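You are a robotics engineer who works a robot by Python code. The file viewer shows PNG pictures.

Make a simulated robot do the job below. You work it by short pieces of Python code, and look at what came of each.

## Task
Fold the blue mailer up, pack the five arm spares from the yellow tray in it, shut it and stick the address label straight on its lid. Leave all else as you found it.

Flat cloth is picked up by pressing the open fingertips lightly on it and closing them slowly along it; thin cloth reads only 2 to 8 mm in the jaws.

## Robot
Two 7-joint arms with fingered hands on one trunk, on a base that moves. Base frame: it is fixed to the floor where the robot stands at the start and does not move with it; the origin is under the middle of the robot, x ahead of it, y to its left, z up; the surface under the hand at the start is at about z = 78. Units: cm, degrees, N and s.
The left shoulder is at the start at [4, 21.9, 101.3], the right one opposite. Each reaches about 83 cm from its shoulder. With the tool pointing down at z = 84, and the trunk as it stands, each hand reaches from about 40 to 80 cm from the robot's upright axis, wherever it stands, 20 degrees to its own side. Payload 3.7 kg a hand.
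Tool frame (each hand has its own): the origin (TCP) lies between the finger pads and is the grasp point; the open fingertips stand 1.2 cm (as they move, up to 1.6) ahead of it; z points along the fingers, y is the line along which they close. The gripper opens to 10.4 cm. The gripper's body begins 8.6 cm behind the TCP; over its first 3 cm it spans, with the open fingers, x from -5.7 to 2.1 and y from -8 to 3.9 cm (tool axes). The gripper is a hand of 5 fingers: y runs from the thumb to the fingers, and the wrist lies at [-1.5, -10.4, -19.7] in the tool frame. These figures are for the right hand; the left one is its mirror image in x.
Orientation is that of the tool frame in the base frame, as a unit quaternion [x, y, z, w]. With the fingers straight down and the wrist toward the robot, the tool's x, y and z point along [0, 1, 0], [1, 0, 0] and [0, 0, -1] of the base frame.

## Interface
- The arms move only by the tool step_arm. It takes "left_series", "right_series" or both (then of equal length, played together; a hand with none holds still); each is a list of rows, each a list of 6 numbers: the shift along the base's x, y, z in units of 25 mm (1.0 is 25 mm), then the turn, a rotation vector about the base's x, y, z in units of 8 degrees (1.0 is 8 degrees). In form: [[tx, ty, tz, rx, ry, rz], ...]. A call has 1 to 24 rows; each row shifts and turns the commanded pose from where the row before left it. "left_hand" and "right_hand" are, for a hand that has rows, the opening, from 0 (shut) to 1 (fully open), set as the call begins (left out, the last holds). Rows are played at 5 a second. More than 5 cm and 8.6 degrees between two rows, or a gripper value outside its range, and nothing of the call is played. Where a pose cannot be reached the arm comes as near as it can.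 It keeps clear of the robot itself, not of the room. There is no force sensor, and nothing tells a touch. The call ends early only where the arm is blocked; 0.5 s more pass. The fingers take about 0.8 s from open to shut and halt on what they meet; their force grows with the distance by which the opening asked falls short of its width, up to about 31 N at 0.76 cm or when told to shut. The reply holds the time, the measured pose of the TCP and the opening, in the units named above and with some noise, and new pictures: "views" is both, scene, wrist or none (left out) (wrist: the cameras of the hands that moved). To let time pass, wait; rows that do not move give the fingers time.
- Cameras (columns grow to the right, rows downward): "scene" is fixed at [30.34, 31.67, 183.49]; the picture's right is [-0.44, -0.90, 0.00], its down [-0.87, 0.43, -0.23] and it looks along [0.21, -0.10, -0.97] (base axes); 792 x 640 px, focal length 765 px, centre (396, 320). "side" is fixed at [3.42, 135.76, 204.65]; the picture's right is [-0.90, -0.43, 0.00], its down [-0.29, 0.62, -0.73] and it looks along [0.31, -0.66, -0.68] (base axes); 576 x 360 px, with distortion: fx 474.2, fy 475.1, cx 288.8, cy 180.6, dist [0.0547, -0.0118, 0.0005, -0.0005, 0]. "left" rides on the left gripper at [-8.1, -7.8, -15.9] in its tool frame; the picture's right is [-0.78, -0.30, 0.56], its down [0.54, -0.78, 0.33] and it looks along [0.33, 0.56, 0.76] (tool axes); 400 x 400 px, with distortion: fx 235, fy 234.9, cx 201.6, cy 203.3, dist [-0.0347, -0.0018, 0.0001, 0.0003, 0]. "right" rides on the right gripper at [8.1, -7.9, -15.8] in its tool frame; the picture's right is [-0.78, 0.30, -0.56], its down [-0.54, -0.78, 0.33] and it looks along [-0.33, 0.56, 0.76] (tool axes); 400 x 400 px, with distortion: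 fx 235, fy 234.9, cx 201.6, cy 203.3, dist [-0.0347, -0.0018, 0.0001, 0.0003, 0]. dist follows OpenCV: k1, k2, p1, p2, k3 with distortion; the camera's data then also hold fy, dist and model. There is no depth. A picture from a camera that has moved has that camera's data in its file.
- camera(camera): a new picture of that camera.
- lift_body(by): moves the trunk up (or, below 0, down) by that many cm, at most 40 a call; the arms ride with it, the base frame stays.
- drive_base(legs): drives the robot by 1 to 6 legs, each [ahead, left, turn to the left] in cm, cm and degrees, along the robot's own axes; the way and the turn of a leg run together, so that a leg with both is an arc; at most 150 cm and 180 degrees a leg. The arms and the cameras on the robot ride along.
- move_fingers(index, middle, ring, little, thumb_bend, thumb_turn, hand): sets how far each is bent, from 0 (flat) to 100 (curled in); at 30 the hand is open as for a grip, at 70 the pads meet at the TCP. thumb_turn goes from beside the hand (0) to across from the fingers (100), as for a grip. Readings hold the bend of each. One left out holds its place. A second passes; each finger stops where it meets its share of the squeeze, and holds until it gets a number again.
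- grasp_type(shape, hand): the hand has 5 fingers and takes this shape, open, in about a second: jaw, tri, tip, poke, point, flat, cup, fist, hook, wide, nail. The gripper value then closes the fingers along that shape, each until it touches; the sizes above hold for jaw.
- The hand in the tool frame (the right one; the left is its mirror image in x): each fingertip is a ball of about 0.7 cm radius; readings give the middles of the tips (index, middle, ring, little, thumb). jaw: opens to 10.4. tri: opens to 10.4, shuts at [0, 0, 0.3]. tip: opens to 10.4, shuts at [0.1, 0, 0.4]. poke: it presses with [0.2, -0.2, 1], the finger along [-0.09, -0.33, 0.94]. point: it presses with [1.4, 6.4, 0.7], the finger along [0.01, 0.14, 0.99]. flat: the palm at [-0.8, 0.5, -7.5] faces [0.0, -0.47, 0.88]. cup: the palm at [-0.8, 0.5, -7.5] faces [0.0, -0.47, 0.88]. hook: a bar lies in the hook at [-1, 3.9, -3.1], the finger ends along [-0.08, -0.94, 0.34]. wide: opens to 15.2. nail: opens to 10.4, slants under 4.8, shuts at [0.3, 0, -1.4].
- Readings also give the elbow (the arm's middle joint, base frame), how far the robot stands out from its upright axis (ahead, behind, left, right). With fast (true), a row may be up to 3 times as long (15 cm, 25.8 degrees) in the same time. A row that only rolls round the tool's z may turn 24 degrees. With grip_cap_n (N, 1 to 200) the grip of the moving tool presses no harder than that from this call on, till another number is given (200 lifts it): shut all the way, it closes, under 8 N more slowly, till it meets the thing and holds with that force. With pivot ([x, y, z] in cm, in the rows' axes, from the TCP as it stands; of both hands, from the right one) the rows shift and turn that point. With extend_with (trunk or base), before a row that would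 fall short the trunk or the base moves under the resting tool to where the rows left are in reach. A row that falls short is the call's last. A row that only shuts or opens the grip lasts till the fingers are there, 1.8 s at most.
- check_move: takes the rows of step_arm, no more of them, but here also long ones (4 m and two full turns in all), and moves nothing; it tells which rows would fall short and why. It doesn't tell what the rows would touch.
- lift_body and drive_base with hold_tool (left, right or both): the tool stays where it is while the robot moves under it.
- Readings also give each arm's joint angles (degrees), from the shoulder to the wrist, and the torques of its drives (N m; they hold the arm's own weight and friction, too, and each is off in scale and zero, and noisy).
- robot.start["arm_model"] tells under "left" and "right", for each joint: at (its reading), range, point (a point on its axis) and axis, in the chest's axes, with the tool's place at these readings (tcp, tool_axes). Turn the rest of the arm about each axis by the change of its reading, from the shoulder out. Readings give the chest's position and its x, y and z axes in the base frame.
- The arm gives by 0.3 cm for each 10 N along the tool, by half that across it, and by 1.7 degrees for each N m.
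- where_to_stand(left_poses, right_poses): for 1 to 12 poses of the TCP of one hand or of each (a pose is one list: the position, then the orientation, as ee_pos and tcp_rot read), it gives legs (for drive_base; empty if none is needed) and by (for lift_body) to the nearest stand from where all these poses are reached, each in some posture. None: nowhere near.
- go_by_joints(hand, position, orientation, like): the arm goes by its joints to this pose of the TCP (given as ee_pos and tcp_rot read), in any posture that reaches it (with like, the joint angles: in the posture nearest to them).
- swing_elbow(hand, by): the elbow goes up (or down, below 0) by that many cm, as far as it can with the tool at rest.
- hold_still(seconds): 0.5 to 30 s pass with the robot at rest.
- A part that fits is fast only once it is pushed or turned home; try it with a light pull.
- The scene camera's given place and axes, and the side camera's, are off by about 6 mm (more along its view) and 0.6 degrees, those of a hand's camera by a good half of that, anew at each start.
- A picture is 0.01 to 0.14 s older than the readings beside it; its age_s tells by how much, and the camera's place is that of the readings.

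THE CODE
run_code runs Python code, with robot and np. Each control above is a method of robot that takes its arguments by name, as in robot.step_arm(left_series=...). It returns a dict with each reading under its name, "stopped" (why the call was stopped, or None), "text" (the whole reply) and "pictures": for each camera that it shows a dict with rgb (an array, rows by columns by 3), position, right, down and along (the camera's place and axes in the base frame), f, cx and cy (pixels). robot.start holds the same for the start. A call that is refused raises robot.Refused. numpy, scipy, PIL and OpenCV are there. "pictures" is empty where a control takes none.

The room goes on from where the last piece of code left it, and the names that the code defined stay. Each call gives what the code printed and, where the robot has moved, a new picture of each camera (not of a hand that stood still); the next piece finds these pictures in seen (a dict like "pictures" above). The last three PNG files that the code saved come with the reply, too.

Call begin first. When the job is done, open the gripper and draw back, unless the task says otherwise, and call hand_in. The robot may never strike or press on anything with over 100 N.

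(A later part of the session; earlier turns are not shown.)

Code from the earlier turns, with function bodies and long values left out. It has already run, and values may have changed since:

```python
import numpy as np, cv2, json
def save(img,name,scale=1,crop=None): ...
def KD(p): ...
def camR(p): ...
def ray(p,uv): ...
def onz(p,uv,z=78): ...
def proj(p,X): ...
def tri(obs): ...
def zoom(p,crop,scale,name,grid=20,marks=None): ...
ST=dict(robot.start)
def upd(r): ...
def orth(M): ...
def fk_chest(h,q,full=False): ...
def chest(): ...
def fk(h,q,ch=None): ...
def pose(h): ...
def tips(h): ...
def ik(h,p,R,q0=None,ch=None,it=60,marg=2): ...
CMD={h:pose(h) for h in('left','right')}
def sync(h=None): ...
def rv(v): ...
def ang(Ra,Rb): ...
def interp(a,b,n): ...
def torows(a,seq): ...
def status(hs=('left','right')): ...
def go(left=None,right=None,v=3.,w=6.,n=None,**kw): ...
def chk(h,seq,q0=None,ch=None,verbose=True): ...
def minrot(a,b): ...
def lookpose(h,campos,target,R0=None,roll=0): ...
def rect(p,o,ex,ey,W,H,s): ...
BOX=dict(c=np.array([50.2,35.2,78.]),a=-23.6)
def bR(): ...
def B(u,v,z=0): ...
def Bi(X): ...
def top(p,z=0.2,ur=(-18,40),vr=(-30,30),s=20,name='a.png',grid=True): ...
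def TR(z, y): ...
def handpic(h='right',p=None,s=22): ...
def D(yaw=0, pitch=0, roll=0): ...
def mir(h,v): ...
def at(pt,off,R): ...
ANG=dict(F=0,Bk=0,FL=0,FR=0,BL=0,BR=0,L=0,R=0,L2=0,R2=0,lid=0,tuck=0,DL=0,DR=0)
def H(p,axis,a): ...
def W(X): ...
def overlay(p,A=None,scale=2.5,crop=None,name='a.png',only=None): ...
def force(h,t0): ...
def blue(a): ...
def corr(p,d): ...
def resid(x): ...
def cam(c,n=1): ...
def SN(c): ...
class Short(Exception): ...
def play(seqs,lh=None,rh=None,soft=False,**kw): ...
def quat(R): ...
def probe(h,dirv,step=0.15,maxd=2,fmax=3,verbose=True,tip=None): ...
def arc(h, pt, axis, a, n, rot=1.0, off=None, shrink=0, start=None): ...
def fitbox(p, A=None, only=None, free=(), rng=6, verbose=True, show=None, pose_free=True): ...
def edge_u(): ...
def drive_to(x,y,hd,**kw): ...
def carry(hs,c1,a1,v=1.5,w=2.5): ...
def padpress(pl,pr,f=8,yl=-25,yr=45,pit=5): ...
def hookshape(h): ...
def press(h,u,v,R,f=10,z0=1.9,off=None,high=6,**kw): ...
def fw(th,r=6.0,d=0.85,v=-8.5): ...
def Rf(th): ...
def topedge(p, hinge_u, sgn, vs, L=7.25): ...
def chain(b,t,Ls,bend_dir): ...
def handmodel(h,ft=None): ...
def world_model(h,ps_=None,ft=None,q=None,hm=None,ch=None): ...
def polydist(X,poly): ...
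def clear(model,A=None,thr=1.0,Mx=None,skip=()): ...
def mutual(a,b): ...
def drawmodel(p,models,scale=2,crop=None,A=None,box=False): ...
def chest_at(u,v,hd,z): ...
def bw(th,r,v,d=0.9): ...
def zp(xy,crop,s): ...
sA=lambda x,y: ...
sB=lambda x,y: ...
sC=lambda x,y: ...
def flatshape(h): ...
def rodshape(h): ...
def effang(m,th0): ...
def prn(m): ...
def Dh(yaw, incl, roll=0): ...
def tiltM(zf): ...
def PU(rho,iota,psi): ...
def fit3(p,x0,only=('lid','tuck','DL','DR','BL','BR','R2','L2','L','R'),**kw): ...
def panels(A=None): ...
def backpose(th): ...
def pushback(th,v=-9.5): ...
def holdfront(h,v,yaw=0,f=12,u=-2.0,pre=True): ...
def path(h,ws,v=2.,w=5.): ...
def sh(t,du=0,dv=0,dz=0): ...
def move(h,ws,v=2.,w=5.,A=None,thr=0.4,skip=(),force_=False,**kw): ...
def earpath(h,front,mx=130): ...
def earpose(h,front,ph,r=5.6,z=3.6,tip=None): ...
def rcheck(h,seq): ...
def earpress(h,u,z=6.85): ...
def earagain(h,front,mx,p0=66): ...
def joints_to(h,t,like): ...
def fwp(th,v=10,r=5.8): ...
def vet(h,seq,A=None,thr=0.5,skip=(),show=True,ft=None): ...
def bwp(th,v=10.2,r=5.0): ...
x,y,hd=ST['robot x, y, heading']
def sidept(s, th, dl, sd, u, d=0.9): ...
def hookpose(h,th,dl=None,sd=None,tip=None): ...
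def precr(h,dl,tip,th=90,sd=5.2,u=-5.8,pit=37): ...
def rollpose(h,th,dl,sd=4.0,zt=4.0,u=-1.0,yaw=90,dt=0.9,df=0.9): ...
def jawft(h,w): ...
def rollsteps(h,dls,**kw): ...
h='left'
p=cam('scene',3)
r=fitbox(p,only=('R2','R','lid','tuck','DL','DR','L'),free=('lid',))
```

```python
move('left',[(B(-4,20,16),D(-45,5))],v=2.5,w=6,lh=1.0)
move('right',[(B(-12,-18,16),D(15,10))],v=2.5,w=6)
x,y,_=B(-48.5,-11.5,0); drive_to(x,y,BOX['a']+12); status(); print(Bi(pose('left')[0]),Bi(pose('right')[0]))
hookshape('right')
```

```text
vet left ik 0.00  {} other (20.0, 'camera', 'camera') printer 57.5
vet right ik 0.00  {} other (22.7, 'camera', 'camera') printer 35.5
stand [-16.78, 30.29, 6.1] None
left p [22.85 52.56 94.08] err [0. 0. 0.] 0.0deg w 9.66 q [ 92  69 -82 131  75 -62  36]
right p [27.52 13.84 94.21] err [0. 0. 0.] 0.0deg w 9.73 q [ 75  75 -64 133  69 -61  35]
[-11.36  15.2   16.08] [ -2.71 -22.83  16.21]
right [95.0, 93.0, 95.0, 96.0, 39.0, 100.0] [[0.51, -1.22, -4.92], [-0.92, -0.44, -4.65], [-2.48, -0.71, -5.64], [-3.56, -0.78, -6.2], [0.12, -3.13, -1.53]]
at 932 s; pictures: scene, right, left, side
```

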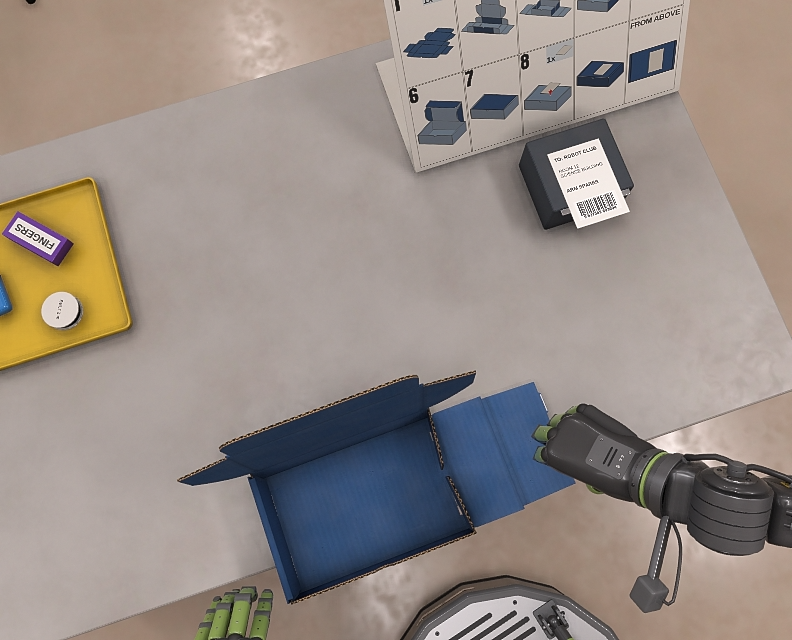

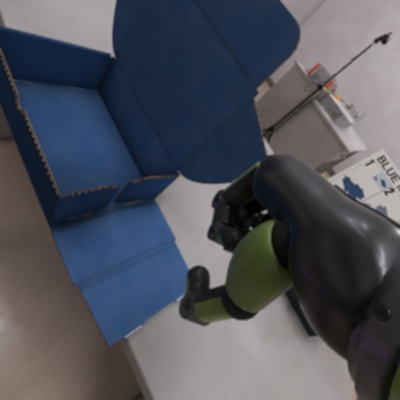

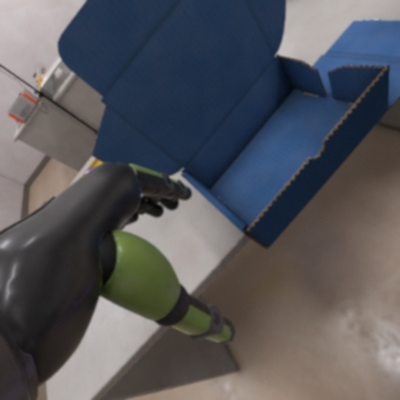

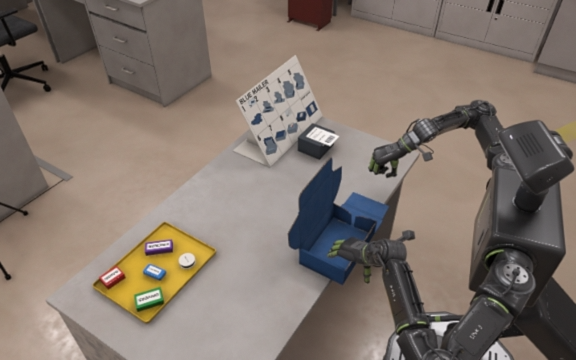

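```python
h='left'; o=mir(h,[-0.3,5.9,0.35]); R=D(-8,-3)
move(h,[at(B(-4,-1,15),o,R),at(B(-4.5,-5,11),o,R),at(B(-5.5,-5,4.5),o,R)],v=2.5,w=6)
go(left=at(B(-8.1,-5,4.5),o,R),v=0.5); print(Bi(tips(h)))
go(left=at(B(-5,-4,5),o,R),v=1.5)
p=cam('scene',2); r=fitbox(p,only=('R2','R','lid','tuck','DL','DR','L'),free=()); print(edge_u())
overlay(p,None,2.2,(160,350,600,620),'s.png')
p=cam('right',1); overlay(p,None,2,None,'r.png')
```

```text
vet left ik 0.00  {} other (7.4, 'camera', 'camera') printer 42.6
[[ -7.98  -5.98   4.61]
 [ -7.74  -4.25   4.5 ]
 [ -7.55  -2.64   4.92]
 [ -7.48  -1.03   6.71]
 [-19.56  -3.67   5.28]]
BOX [32.65 35.87 78.  ] -7.41 n 80 med 0.50 {}
-4.273126877816175
at 944 s; pictures: scene, left, side, s.png, r.png
```

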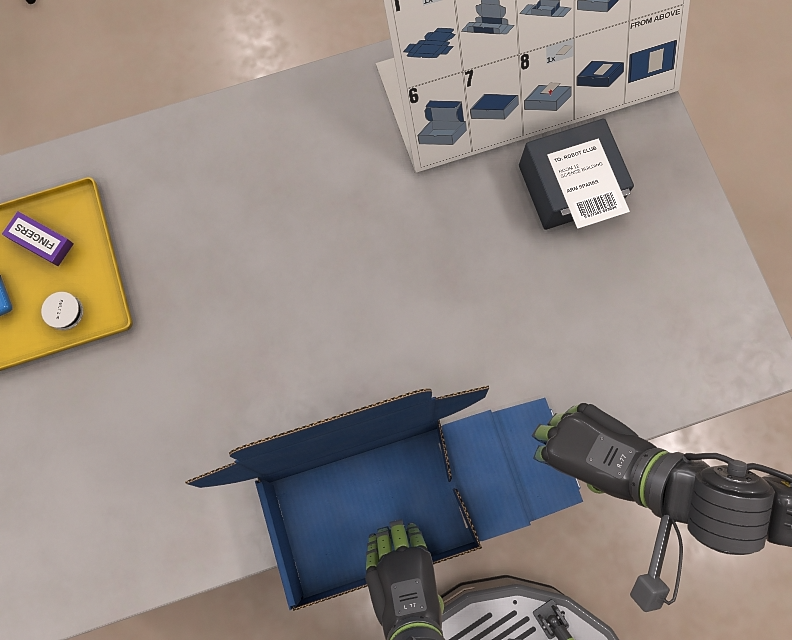

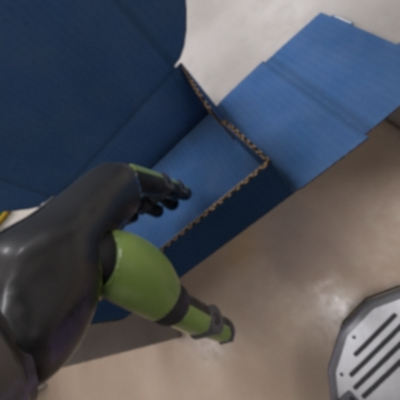

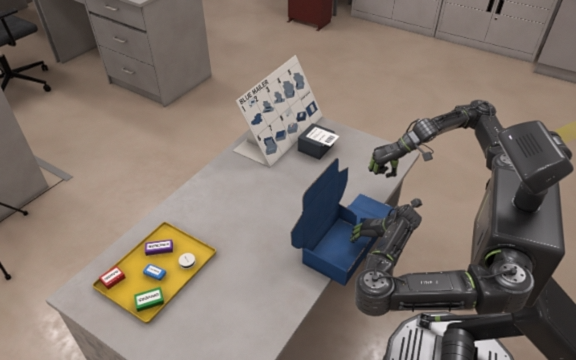

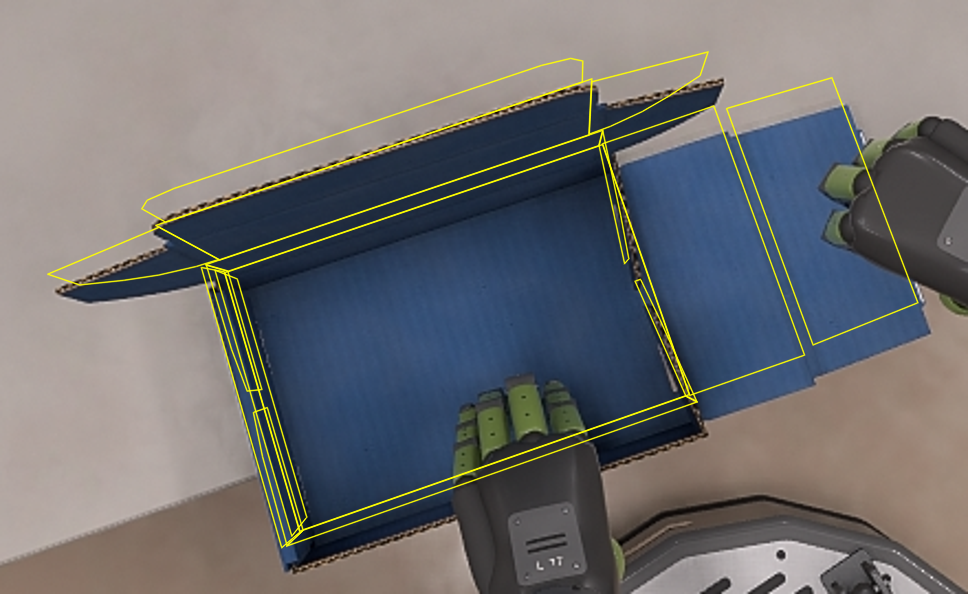

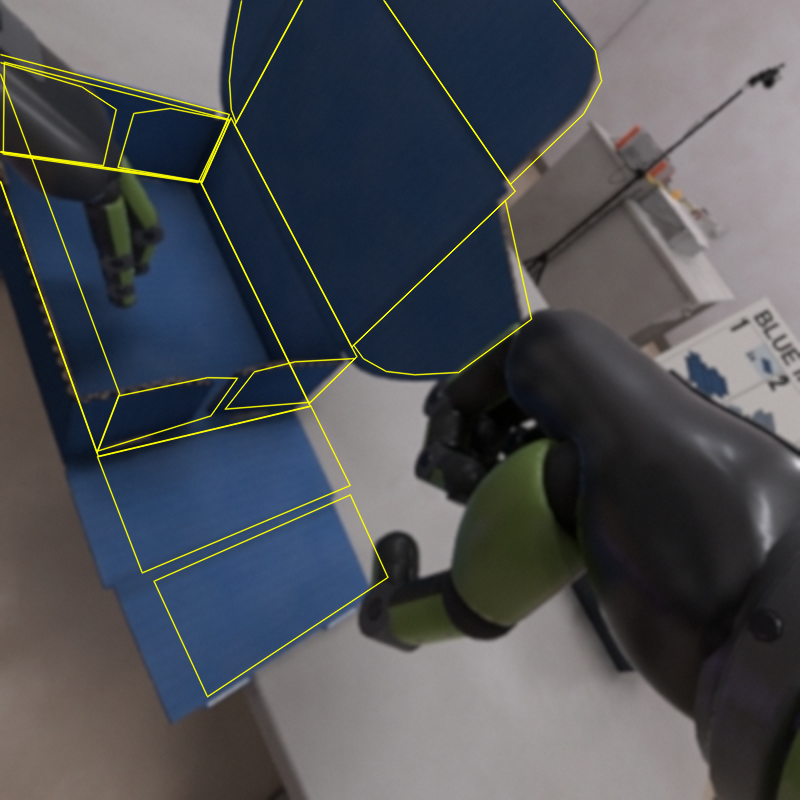

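```python
BOX['c']=B(-1.9,0,0); p=cam('scene',2); r=fitbox(p,only=('R2','R','lid','tuck','DL','DR','L','F'),free=('lid',)); print(edge_u())
overlay(p,r,2.2,(160,350,600,620),'s.png')
save(drawmodel(p,[world_model('left'),world_model('right')],2.5,(330,370,720,640)),'m.png')
pr=cam('right',1); pl=cam('left',1); save(np.hstack([overlay(pl,r,1.6,None,None),overlay(pr,r,1.6,None,None)]),'r.png')
```

```text
BOX [31.12 36.08 78.  ] -8.36 n 177 med 0.52 {'lid': -3.9}
-2.725594402177041
at 949 s; pictures: s.png, m.png, r.png
```

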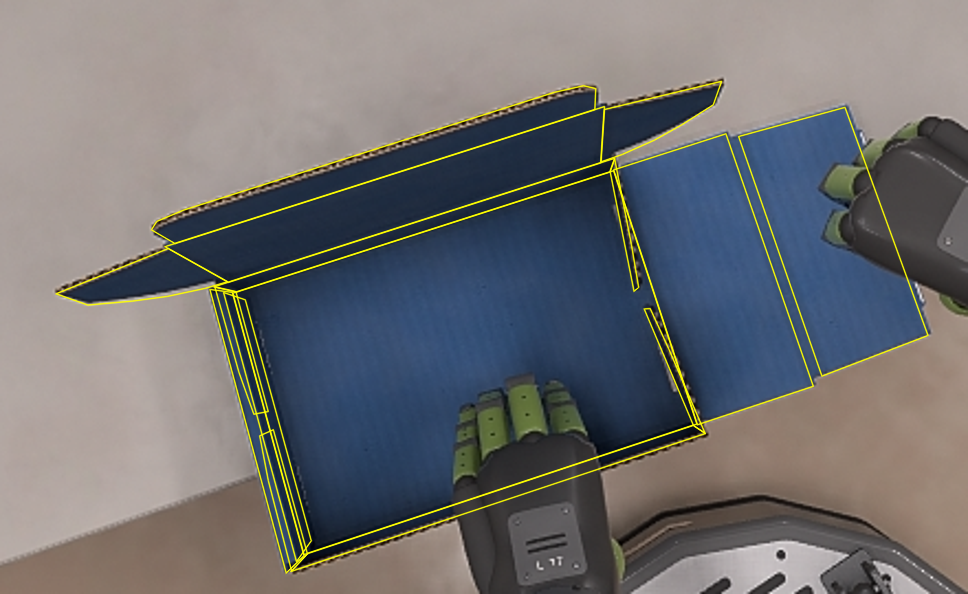

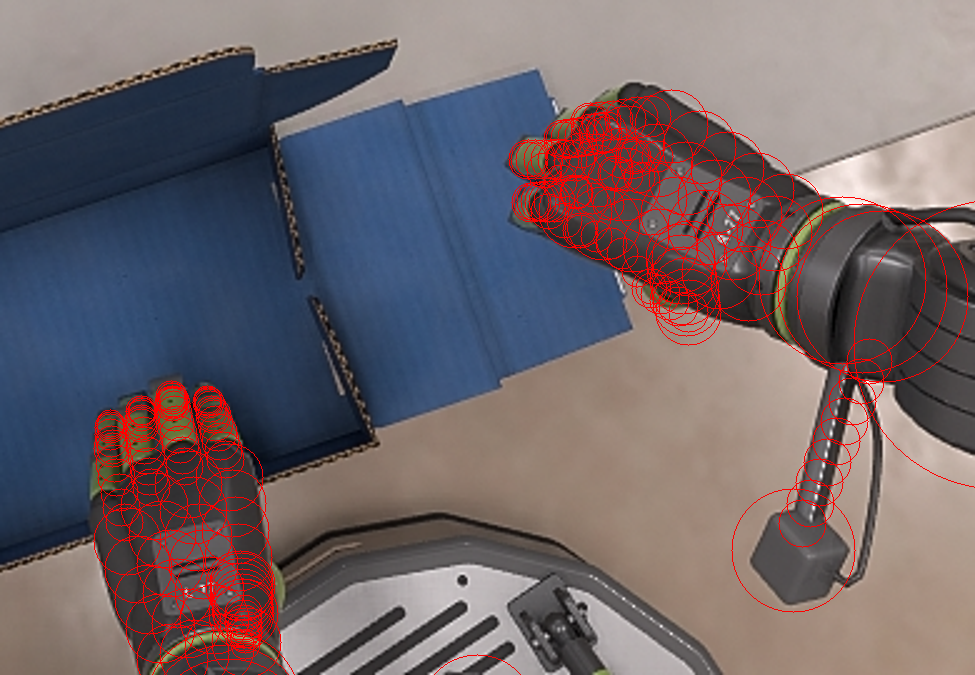

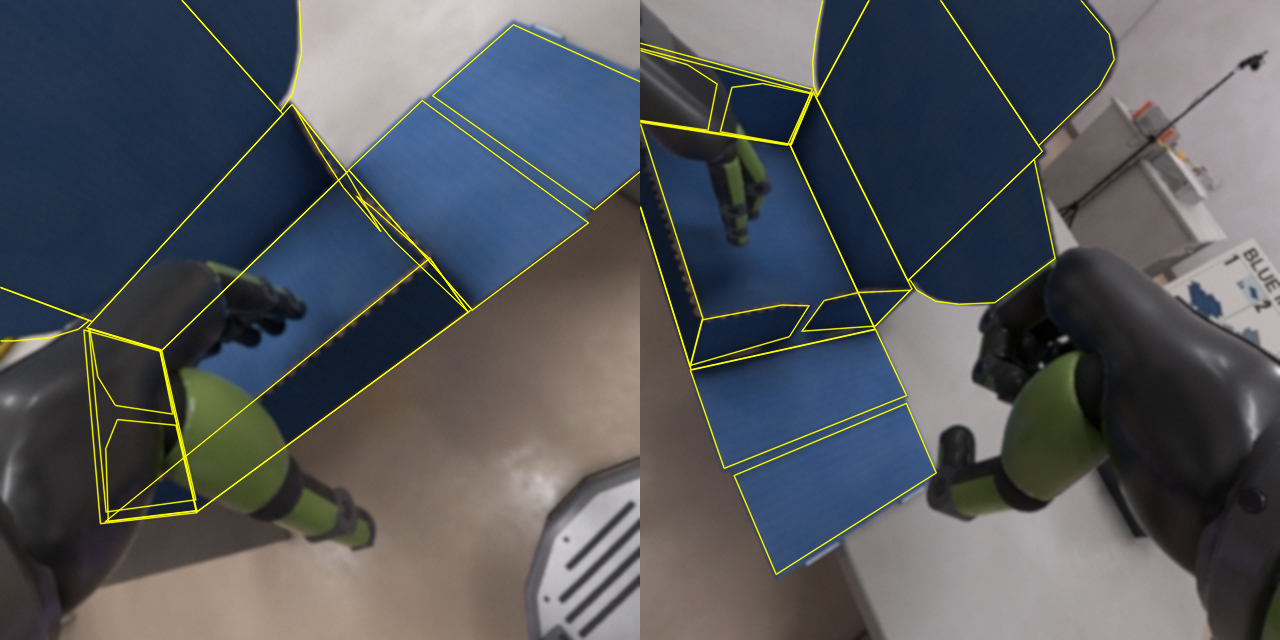

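```python
ANG.update(lid=-3.5)
h='left'; o=mir(h,[-0.3,5.9,0.35]); R=D(-15,-3)
move(h,[at(B(-0.8,0.6,4),o,R),at(B(-0.8,0.6,2.2),o,R)],v=1.5,w=4,thr=0.3)
holdfront('left',0.6,-15,12,-0.8,pre=False)
def hookpose(h,th,dl=None,sd=None,tip=None,u=-4.9):
    s=1 if h=='left' else -1; dl=np.interp(th,[0,28],[0,22]) if dl is None else dl; sd=np.interp(th,[0,40],[5.7,5.3]) if sd is None else sd
    return at(sidept(s,th,dl,sd,u),THR if tip is None else tip,D(-s*80,np.interp(th,[10,70],[25,38])))
THR=np.array(ST['right_fingertips'][4]); h='right'; h0=hookpose(h,-3)
vet(h,path(h,[sh(h0,0,-4.5,10),sh(h0,0,-4.5,6),sh(h0,0,-4.5,0),h0]),None,0.6)
for th in (0,10,20,40,60,90): print(th,end=' '); vet(h,[hookpose(h,th)],dict(R=th,R2=np.interp(th,[0,28],[0,22])),0.5)
```

```text
vet left ik 0.02  {} other (11.8, 'camera', 'camera') printer 43.8
hold left True [1.05 0.9  1.37] [-0.8   0.6  -0.05]
vet right ik 0.01  {'R2:middle2': 0.4, 'R2:index2': 0.4, 'R2:index3': 0.5, 'R2:middle3': 0.5, 'R2:thumb2': -0.2, 'R2:thumb3': 0.2} other (19.3, 'middle1', 'index2') printer 26.4
0 vet right ik 0.00  {'R2:thumb2': -0.5, 'R2:thumb3': -0.4} other (19.4, 'middle1', 'index2') printer 27.6
10 vet right ik 0.00  {'R2:thumb2': -0.1, 'R2:thumb3': -0.1} other (19.2, 'middle1', 'index1') printer 27.9
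20 vet right ik 0.01  {'R2:thumb3': -0.1, 'R2:thumb2': 0.4} other (18.2, 'middle1', 'palm') printer 28.7
40 vet right ik 0.00  {'R2:thumb3': -0.0} other (15.3, 'index1', 'camera') printer 30.4
60 vet right ik 0.02  {'R2:thumb3': -0.0} other (12.3, 'index1', 'camera') printer 31.2
90 vet right ik 0.01  {'R2:thumb3': 0.0} other (8.9, 'index1', 'camera') printer 32.4
at 958 s; pictures: scene, left, side
```

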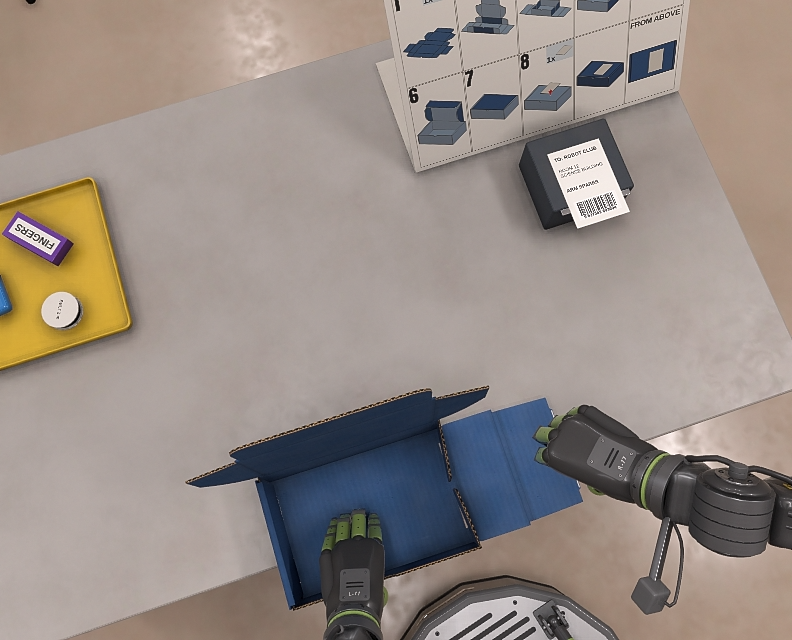

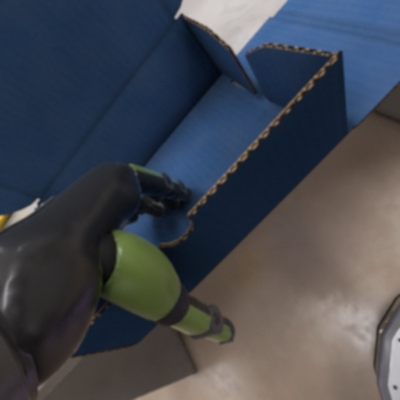

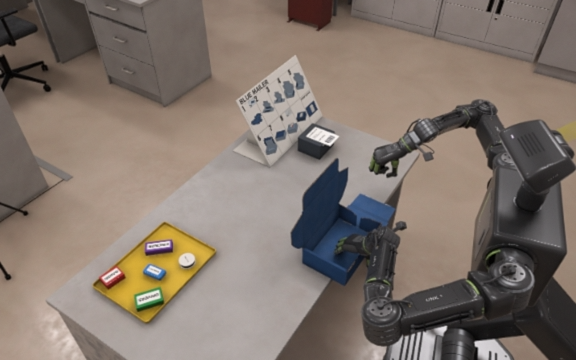

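```python
h='right'; h0=hookpose(h,-3,u=-6.2)
move(h,[sh(h0,0,-4.5,11),sh(h0,0,-4.5,6)],v=2.5,w=6)
go(right=sh(h0,0,-4.5,0),v=1.5); t0=np.array(ST['right_joint torques'])
go(right=h0,v=1.0); print(force(h,t0)@bR(),Bi(tips(h))); status()
p=cam('right',1); overlay(p,None,2,None,'r.png',only=('R','R2'))
```

```text
vet right ik 0.02  {} other (20.1, 'camera', 'camera') printer 28.2
[-0.75 -3.17  0.88] [[ -6.6  -25.63   2.31]
 [ -5.05 -25.03   2.44]
 [ -3.63 -25.95   3.23]
 [ -2.61 -26.44   3.71]
 [ -6.26 -25.96  -1.52]]
left p [25.08 38.72 79.52] err [ 0.18 -0.12  0.91] 2.0deg w 9.65 q [ 82  36 -99 121  44 -64  67]
right p [22.36 14.58 76.41] err [-0.05  0.09 -0.11] 0.1deg w 2.45 q [ 52  78 -85 115 145 -22 -88]
at 967 s; pictures: scene, right, side, r.png
```

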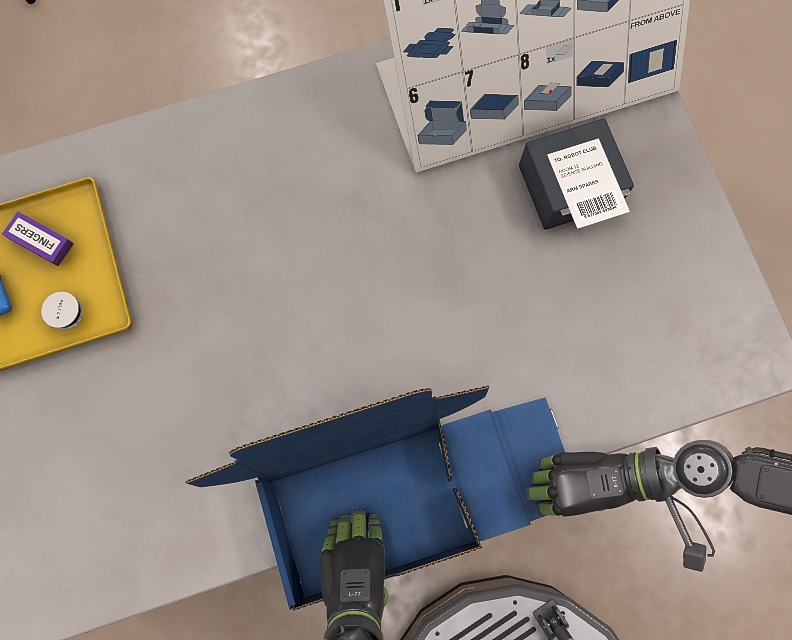

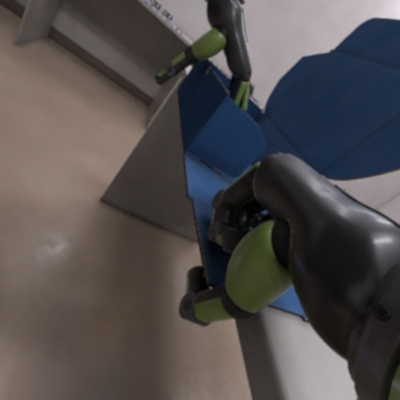

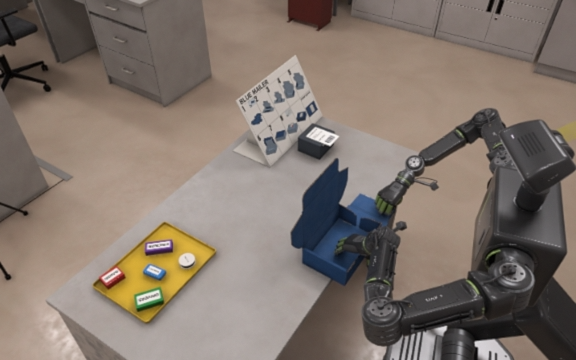

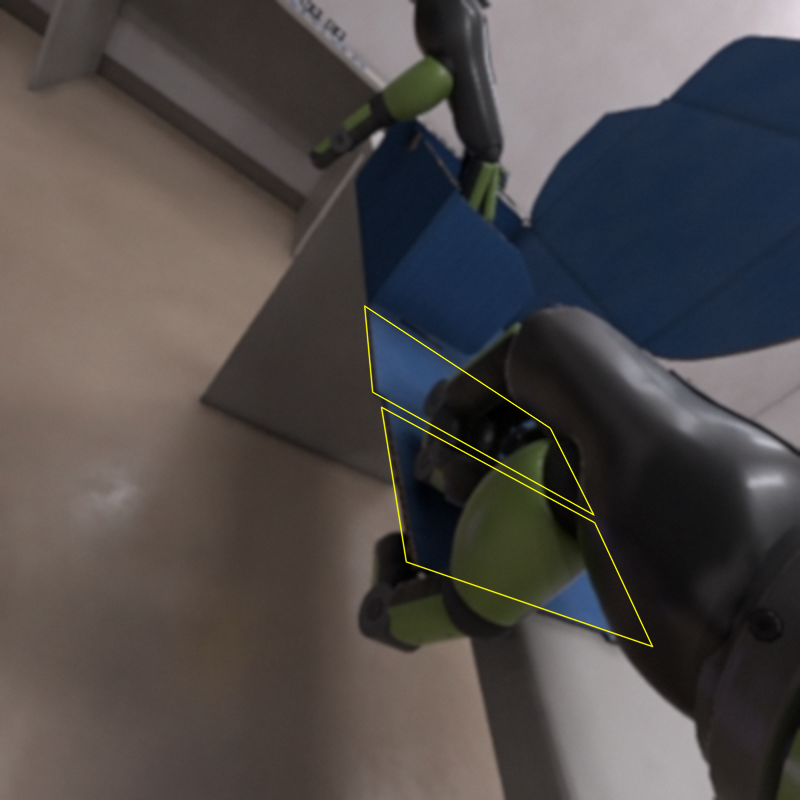

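```python
h='right'; t0=np.array(ST['right_joint torques'])
play({h:[hookpose(h,th,u=-6.1) for th in range(0,46,3)]}); print(force(h,t0)@bR()); 
p=cam('right',1); a=overlay(p,dict(R=45,R2=22),1.6,None,None,only=('R','R2'))
play({h:[hookpose(h,th,u=-6.1) for th in range(48,91,3)]}); print(force(h,t0)@bR()); status()
ANG.update(R=90,R2=22)
p=cam('right',1); save(np.hstack([a,overlay(p,None,1.6,None,None,only=('R','R2'))]),'r.png')
p=cam('scene',1); overlay(p,None,2.2,(160,350,600,620),'s.png')
for dl in (50,86): vet(h,[precr(h,dl,THR,u=-5.5)],dict(R2=dl),0.3)
```

```text
[-5.44 -7.13  1.53]
[ -9.28 -27.04   4.6 ]
left p [25.29 38.66 79.57] err [ 0.39 -0.18  0.96] 2.1deg w 9.66 q [ 82  36 -99 120  44 -64  66]
right p [24.69 29.21 92.12] err [ 0.02 -0.06 -0.14] 0.5deg w 2.49 q [  89   63 -104  126  110   -4  -30]
vet right ik 0.01  {'R2:thumb3': 0.1} other (6.4, 'middle1', 'palm') printer 33.2
vet right ik 0.00  {'R2:thumb3': 0.1, 'R2:thumb2': 0.2} other (2.9, 'middle1', 'palm') printer 32.8
at 979 s; pictures: scene, right, left, side, r.png, s.png
```

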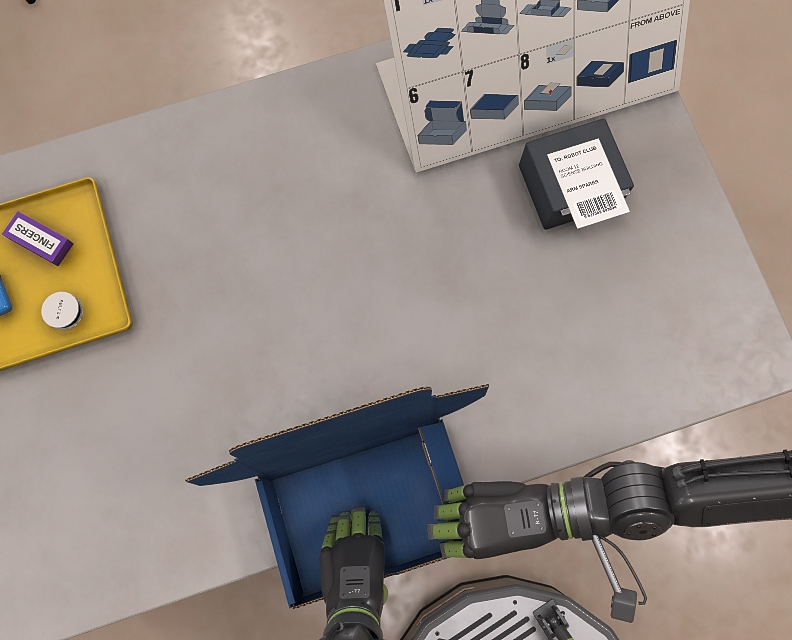

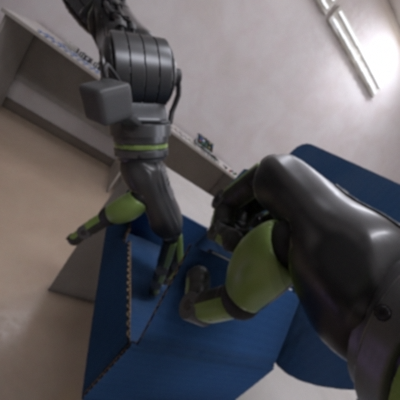

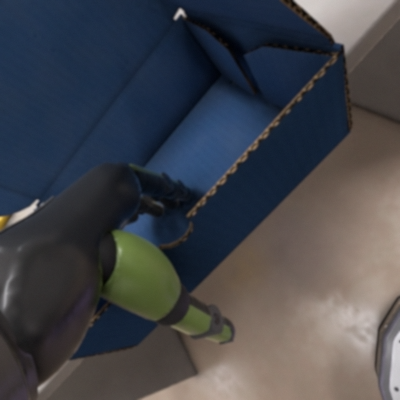

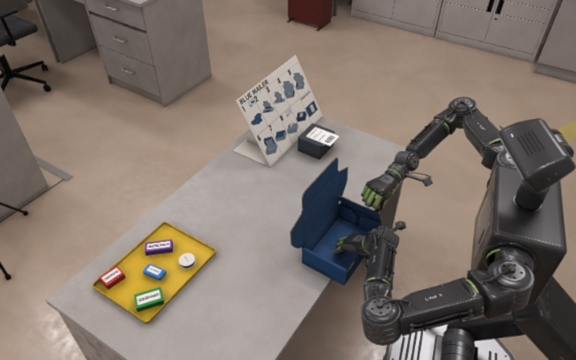

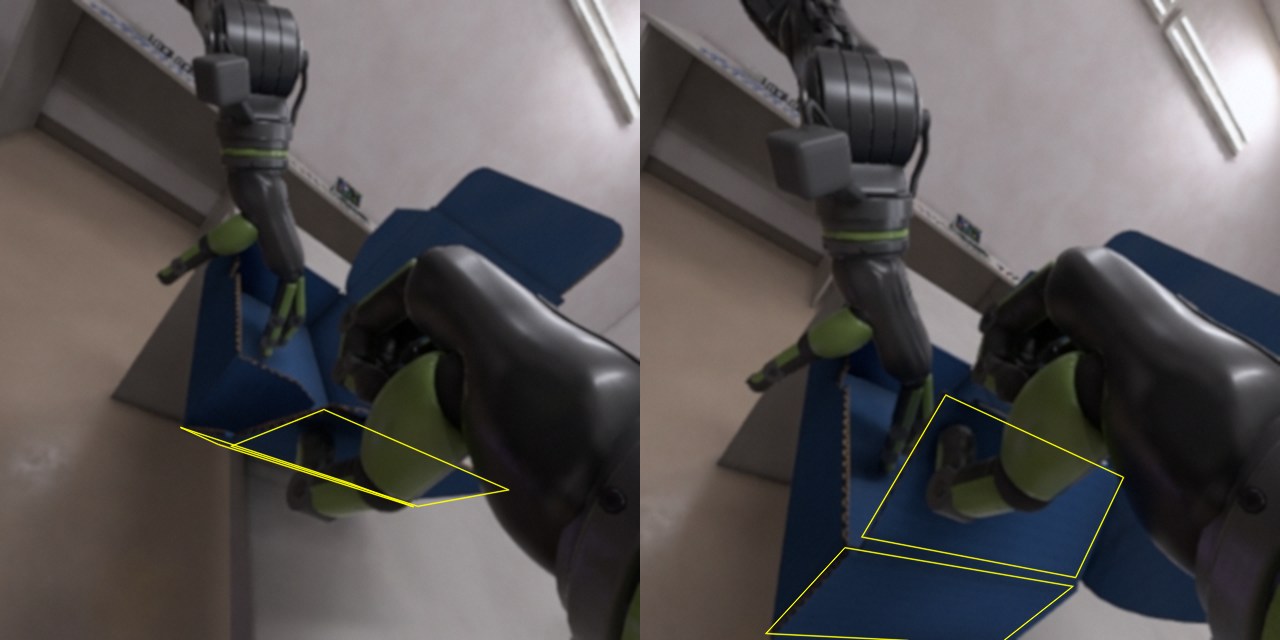

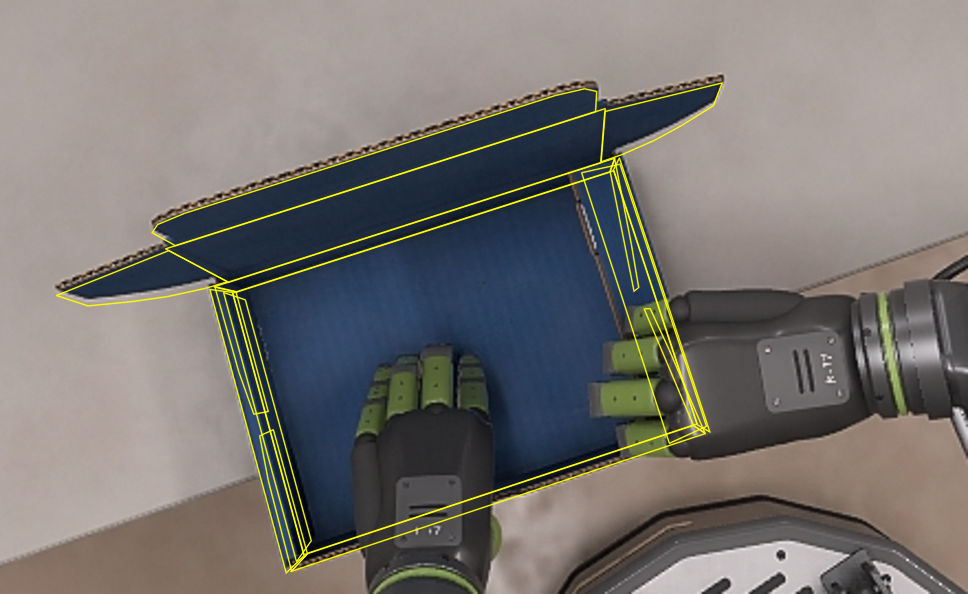

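```python
h='right'
play({h:[precr(h,d,THR,u=np.interp(d,[22,50],[-6.0,-5.6])) for d in np.linspace(22,86,13)[1:]]}); status()
p=cam('scene',1); overlay(p,dict(R2=90),2.2,(160,350,600,620),'s0.png')
play({h:[precr(h,np.interp(f,[0,1],[86,30]),THR,th=np.interp(f,[0,1],[90,55]),u=-5.6) for f in np.linspace(0,1,13)[1:]]})
ANG.update(R=68,R2=59)
move(h,[sh(CMD[h],1,-7,3)],thr=0.2)
upd(robot.grasp_type(shape='jaw',hand=h))
KW=dict(sd=5.7,zt=2.0,df=0.85)
t,w,pit=rollpose(h,90,90,**KW); go(right=(None,None),rh=w/10.4,n=3)
c0=(BOX['c'].copy(),BOX['a']); p=cam('scene',2); r=fitbox(p,only=('lid','tuck','DL','DR','L','F'),free=('lid',)); print(c0)
overlay(p,r,2.2,(160,350,600,620),'s.png')
for th,dl in ((55,40),(68,60),(90,65),(90,90),(90,120),(90,150),(90,180)):
    t,w,pit=rollpose(h,th,dl,**KW); print(th,dl,'w %.2f pit %.0f'%(w,pit),Bi(t[0]).round(1),end=' '); vet(h,[t],dict(R=th,R2=dl),0.3,ft=jawft(h,w))
```

```text
left p [25.26 38.7  79.56] err [ 0.36 -0.14  0.95] 2.2deg w 9.66 q [ 81  36 -99 120  43 -64  67]
right p [25.98 33.63 88.03] err [ 0.19  0.15 -0.  ] 0.4deg w 2.46 q [  98   49 -123  121  115   12  -33]
vet right ik 0.00  {} other (13.4, 'index1', 'camera') printer 31.3
BOX [31.29 36.04 78.  ] -8.56 n 139 med 0.46 {'lid': -4.0}
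(array([31.12, 36.08, 78.  ]), np.float64(-8.363092131688836))
55 40 w 8.49 pit 44 [ -1.  -20.9   9.5] vet right ik 0.01  {'R2:middle3': -0.0, 'R2:index3': -0.0, 'R2:ring3': 0.2} other (15.4, 'index3', 'palm') printer 22.5
68 60 w 8.49 pit 44 [ -1.  -15.9   9.6] vet right ik 0.00  {'R2:middle3': 0.0, 'R2:index3': 0.0} other (10.6, 'index3', 'palm') printer 22.5
90 65 w 8.49 pit 44 [ -1.  -10.9   8.2] vet right ik 0.00  {'R2:middle3': 0.0, 'R2:index3': 0.1} other (5.6, 'index3', 'palm') printer 22.4
90 90 w 8.49 pit 44 [-1.  -9.9  5.7] vet right ik 0.01  {'R:thumb3': 0.1, 'R2:middle3': 0.1, 'R2:index3': 0.1} other (4.5, 'index3', 'index1') printer 22.0
90 120 w 6.43 pit 29 [-1.  -9.9  4.2] vet right ik 0.00  {'R:thumb3': 0.1, 'R2:middle3': 0.1, 'R2:index3': 0.1} other (4.3, 'index3', 'index1') printer 23.6
90 150 w 3.88 pit 14 [ -1.  -10.7   3. ] vet right ik 0.00  {'R2:middle3': 0.0, 'R2:index3': 0.0, 'R:thumb3': 0.1, 'R2:ring3': 0.2} other (5.2, 'middle2', 'index1') printer 25.7
90 180 w 1.01 pit -2 [ -1.  -12.    2.3] vet right ik 0.00  {'BR:middle3': -0.2, 'BR:ring3': -0.2, 'FR:index3': -0.1, 'R2:middle3': -0.0, 'R2:index3': -0.0, 'FR:middle3': 0.1, 'R:thumb3': 0.1, 'R2:ring3': 0.1, 'BR:little3': 0.3} other (6.0, 'middle1', 'index1') printer 28.5
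at 993 s; pictures: scene, right, side, s0.png, s.png
```

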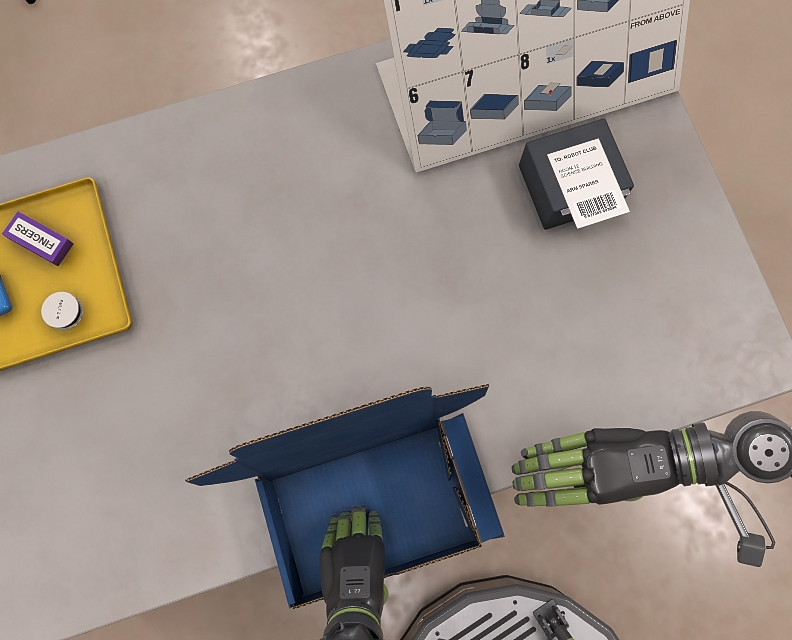

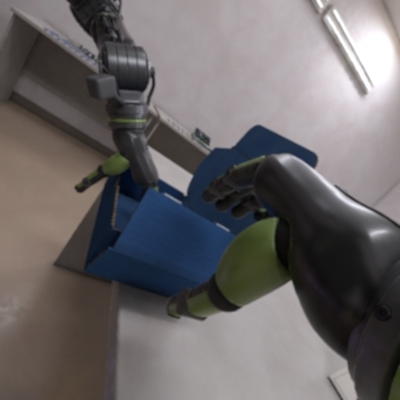

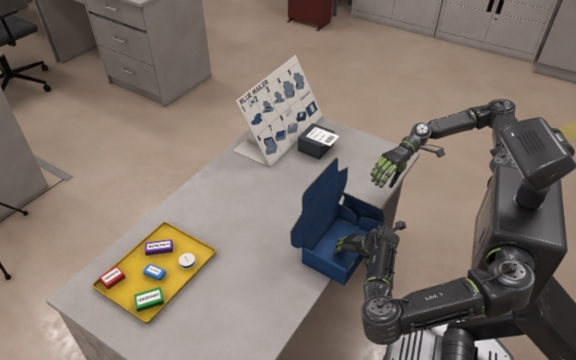

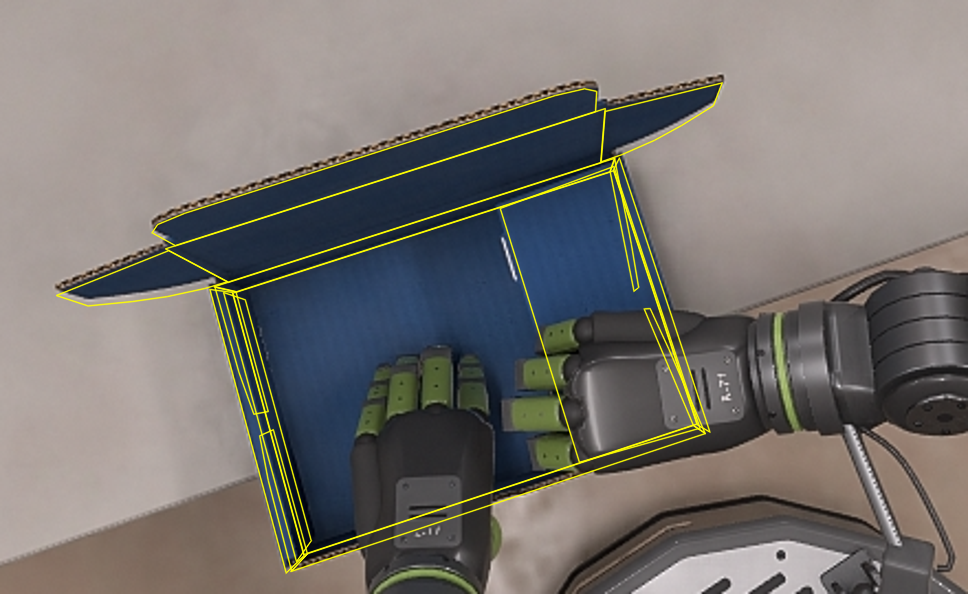

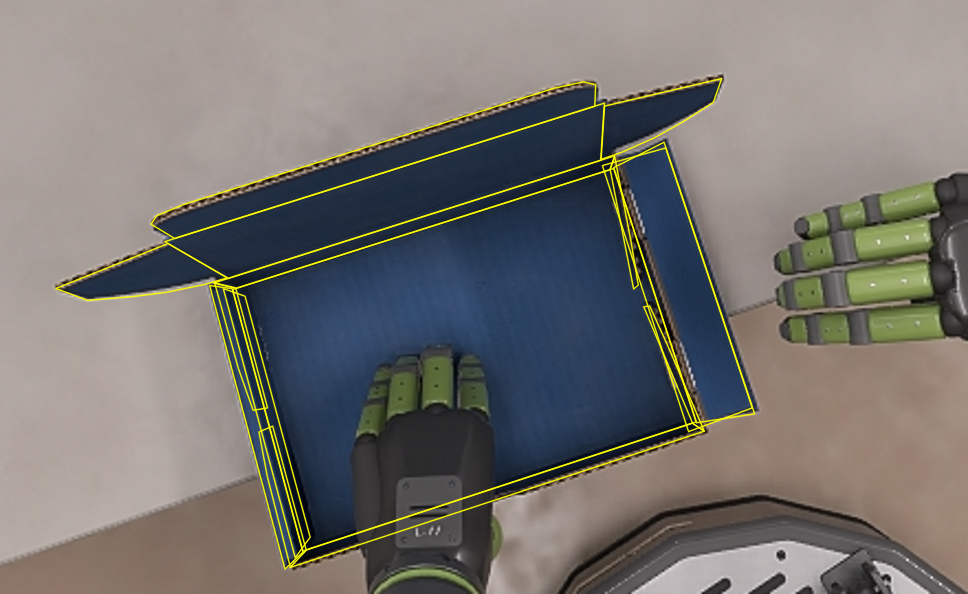

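```python
h='right'; KW=dict(sd=5.6,zt=2.0,df=0.85)
move(h,[rollpose(h,52,35,**KW)[0]],v=2,w=5)
seq=[rollpose(h,a,b,**KW)[0] for a,b in zip(np.linspace(55,90,11),np.linspace(38,72,11))]+[rollpose(h,90,d,**KW)[0] for d in (78,84,90)]
play({h:seq}); print(Bi(tips(h))); status()
p=cam('left',1); a=overlay(p,dict(R=90,R2=90),1.6,None,None,only=('R','R2'))
KW=dict(sd=5.75,zt=2.0,df=0.85)
rollsteps(h,(101,111,120,129,139,149),**KW)
p=cam('left',1); save(np.hstack([a,overlay(p,dict(R=90,R2=149),1.6,None,None,only=('R','R2'))]),'l.png')
p=cam('scene',2); top(p,0.3,(-10,10),(-16,-2),35,'t0.png')
```

```text
vet right ik 0.00  {} other (15.7, 'index3', 'camera') printer 22.4
[[ -1.37  -6.13   8.93]
 [  0.32  -6.15   8.98]
 [  1.87  -6.66   9.04]
 [  3.47  -7.87   9.74]
 [ -0.86 -13.24   2.14]]
left p [25.31 38.71 79.53] err [ 0.41 -0.13  0.92] 2.0deg w 9.65 q [ 82  36 -99 120  44 -64  66]
right p [29.02 26.3  83.81] err [ 0.21 -0.03  0.07] 0.1deg w 8.62 q [ 36  53 -52 101 139 -38 -83]
101 w 7.83 8.11 mid [ 0.32 -6.05  7.97] th [ -0.97 -13.25   2.12] F [-2.25 -1.95  0.43] [40.0, 39.0, 42.0, 43.0, 39.0, 99.0] [ 43  54 -58 102 132 -36 -74]
111 w 7.13 7.36 mid [ 0.27 -6.14  7.04] th [ -0.87 -13.33   2.08] F [-3.06 -4.95  1.33] [42.0, 41.0, 44.0, 46.0, 42.0, 99.0] [ 48  55 -63 104 126 -35 -66]
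120 w 6.45 6.47 mid [ 0.16 -6.37  5.83] th [ -0.97 -13.45   2.02] F [-1.54 -3.72  0.1 ] [45.0, 45.0, 47.0, 48.0, 45.0, 100.0] [ 52  55 -67 105 119 -35 -59]
129 w 5.73 5.7 mid [ 0.18 -6.73  4.85] th [ -0.99 -13.34   2.08] F [-2.43 -6.75  1.7 ] [48.0, 48.0, 48.0, 51.0, 48.0, 100.0] [ 57  55 -71 105 112 -36 -51]
139 w 4.88 5.02 mid [ 0.   -7.06  4.21] th [ -1.15 -13.33   2.11] F [-4.4  -8.37  3.57] [51.0, 50.0, 50.0, 54.0, 52.0, 100.0] [ 62  54 -76 106 107 -37 -44]
149 w 3.98 4.45 mid [ 0.09 -7.81  3.39] th [ -1.02 -13.45   2.11] F [-5.79 -9.42  2.33] [54.0, 54.0, 52.0, 57.0, 53.0, 100.0] [ 66  53 -79 106 102 -41 -37]
at 1008 s; pictures: scene, right, side, l.png, t0.png
```

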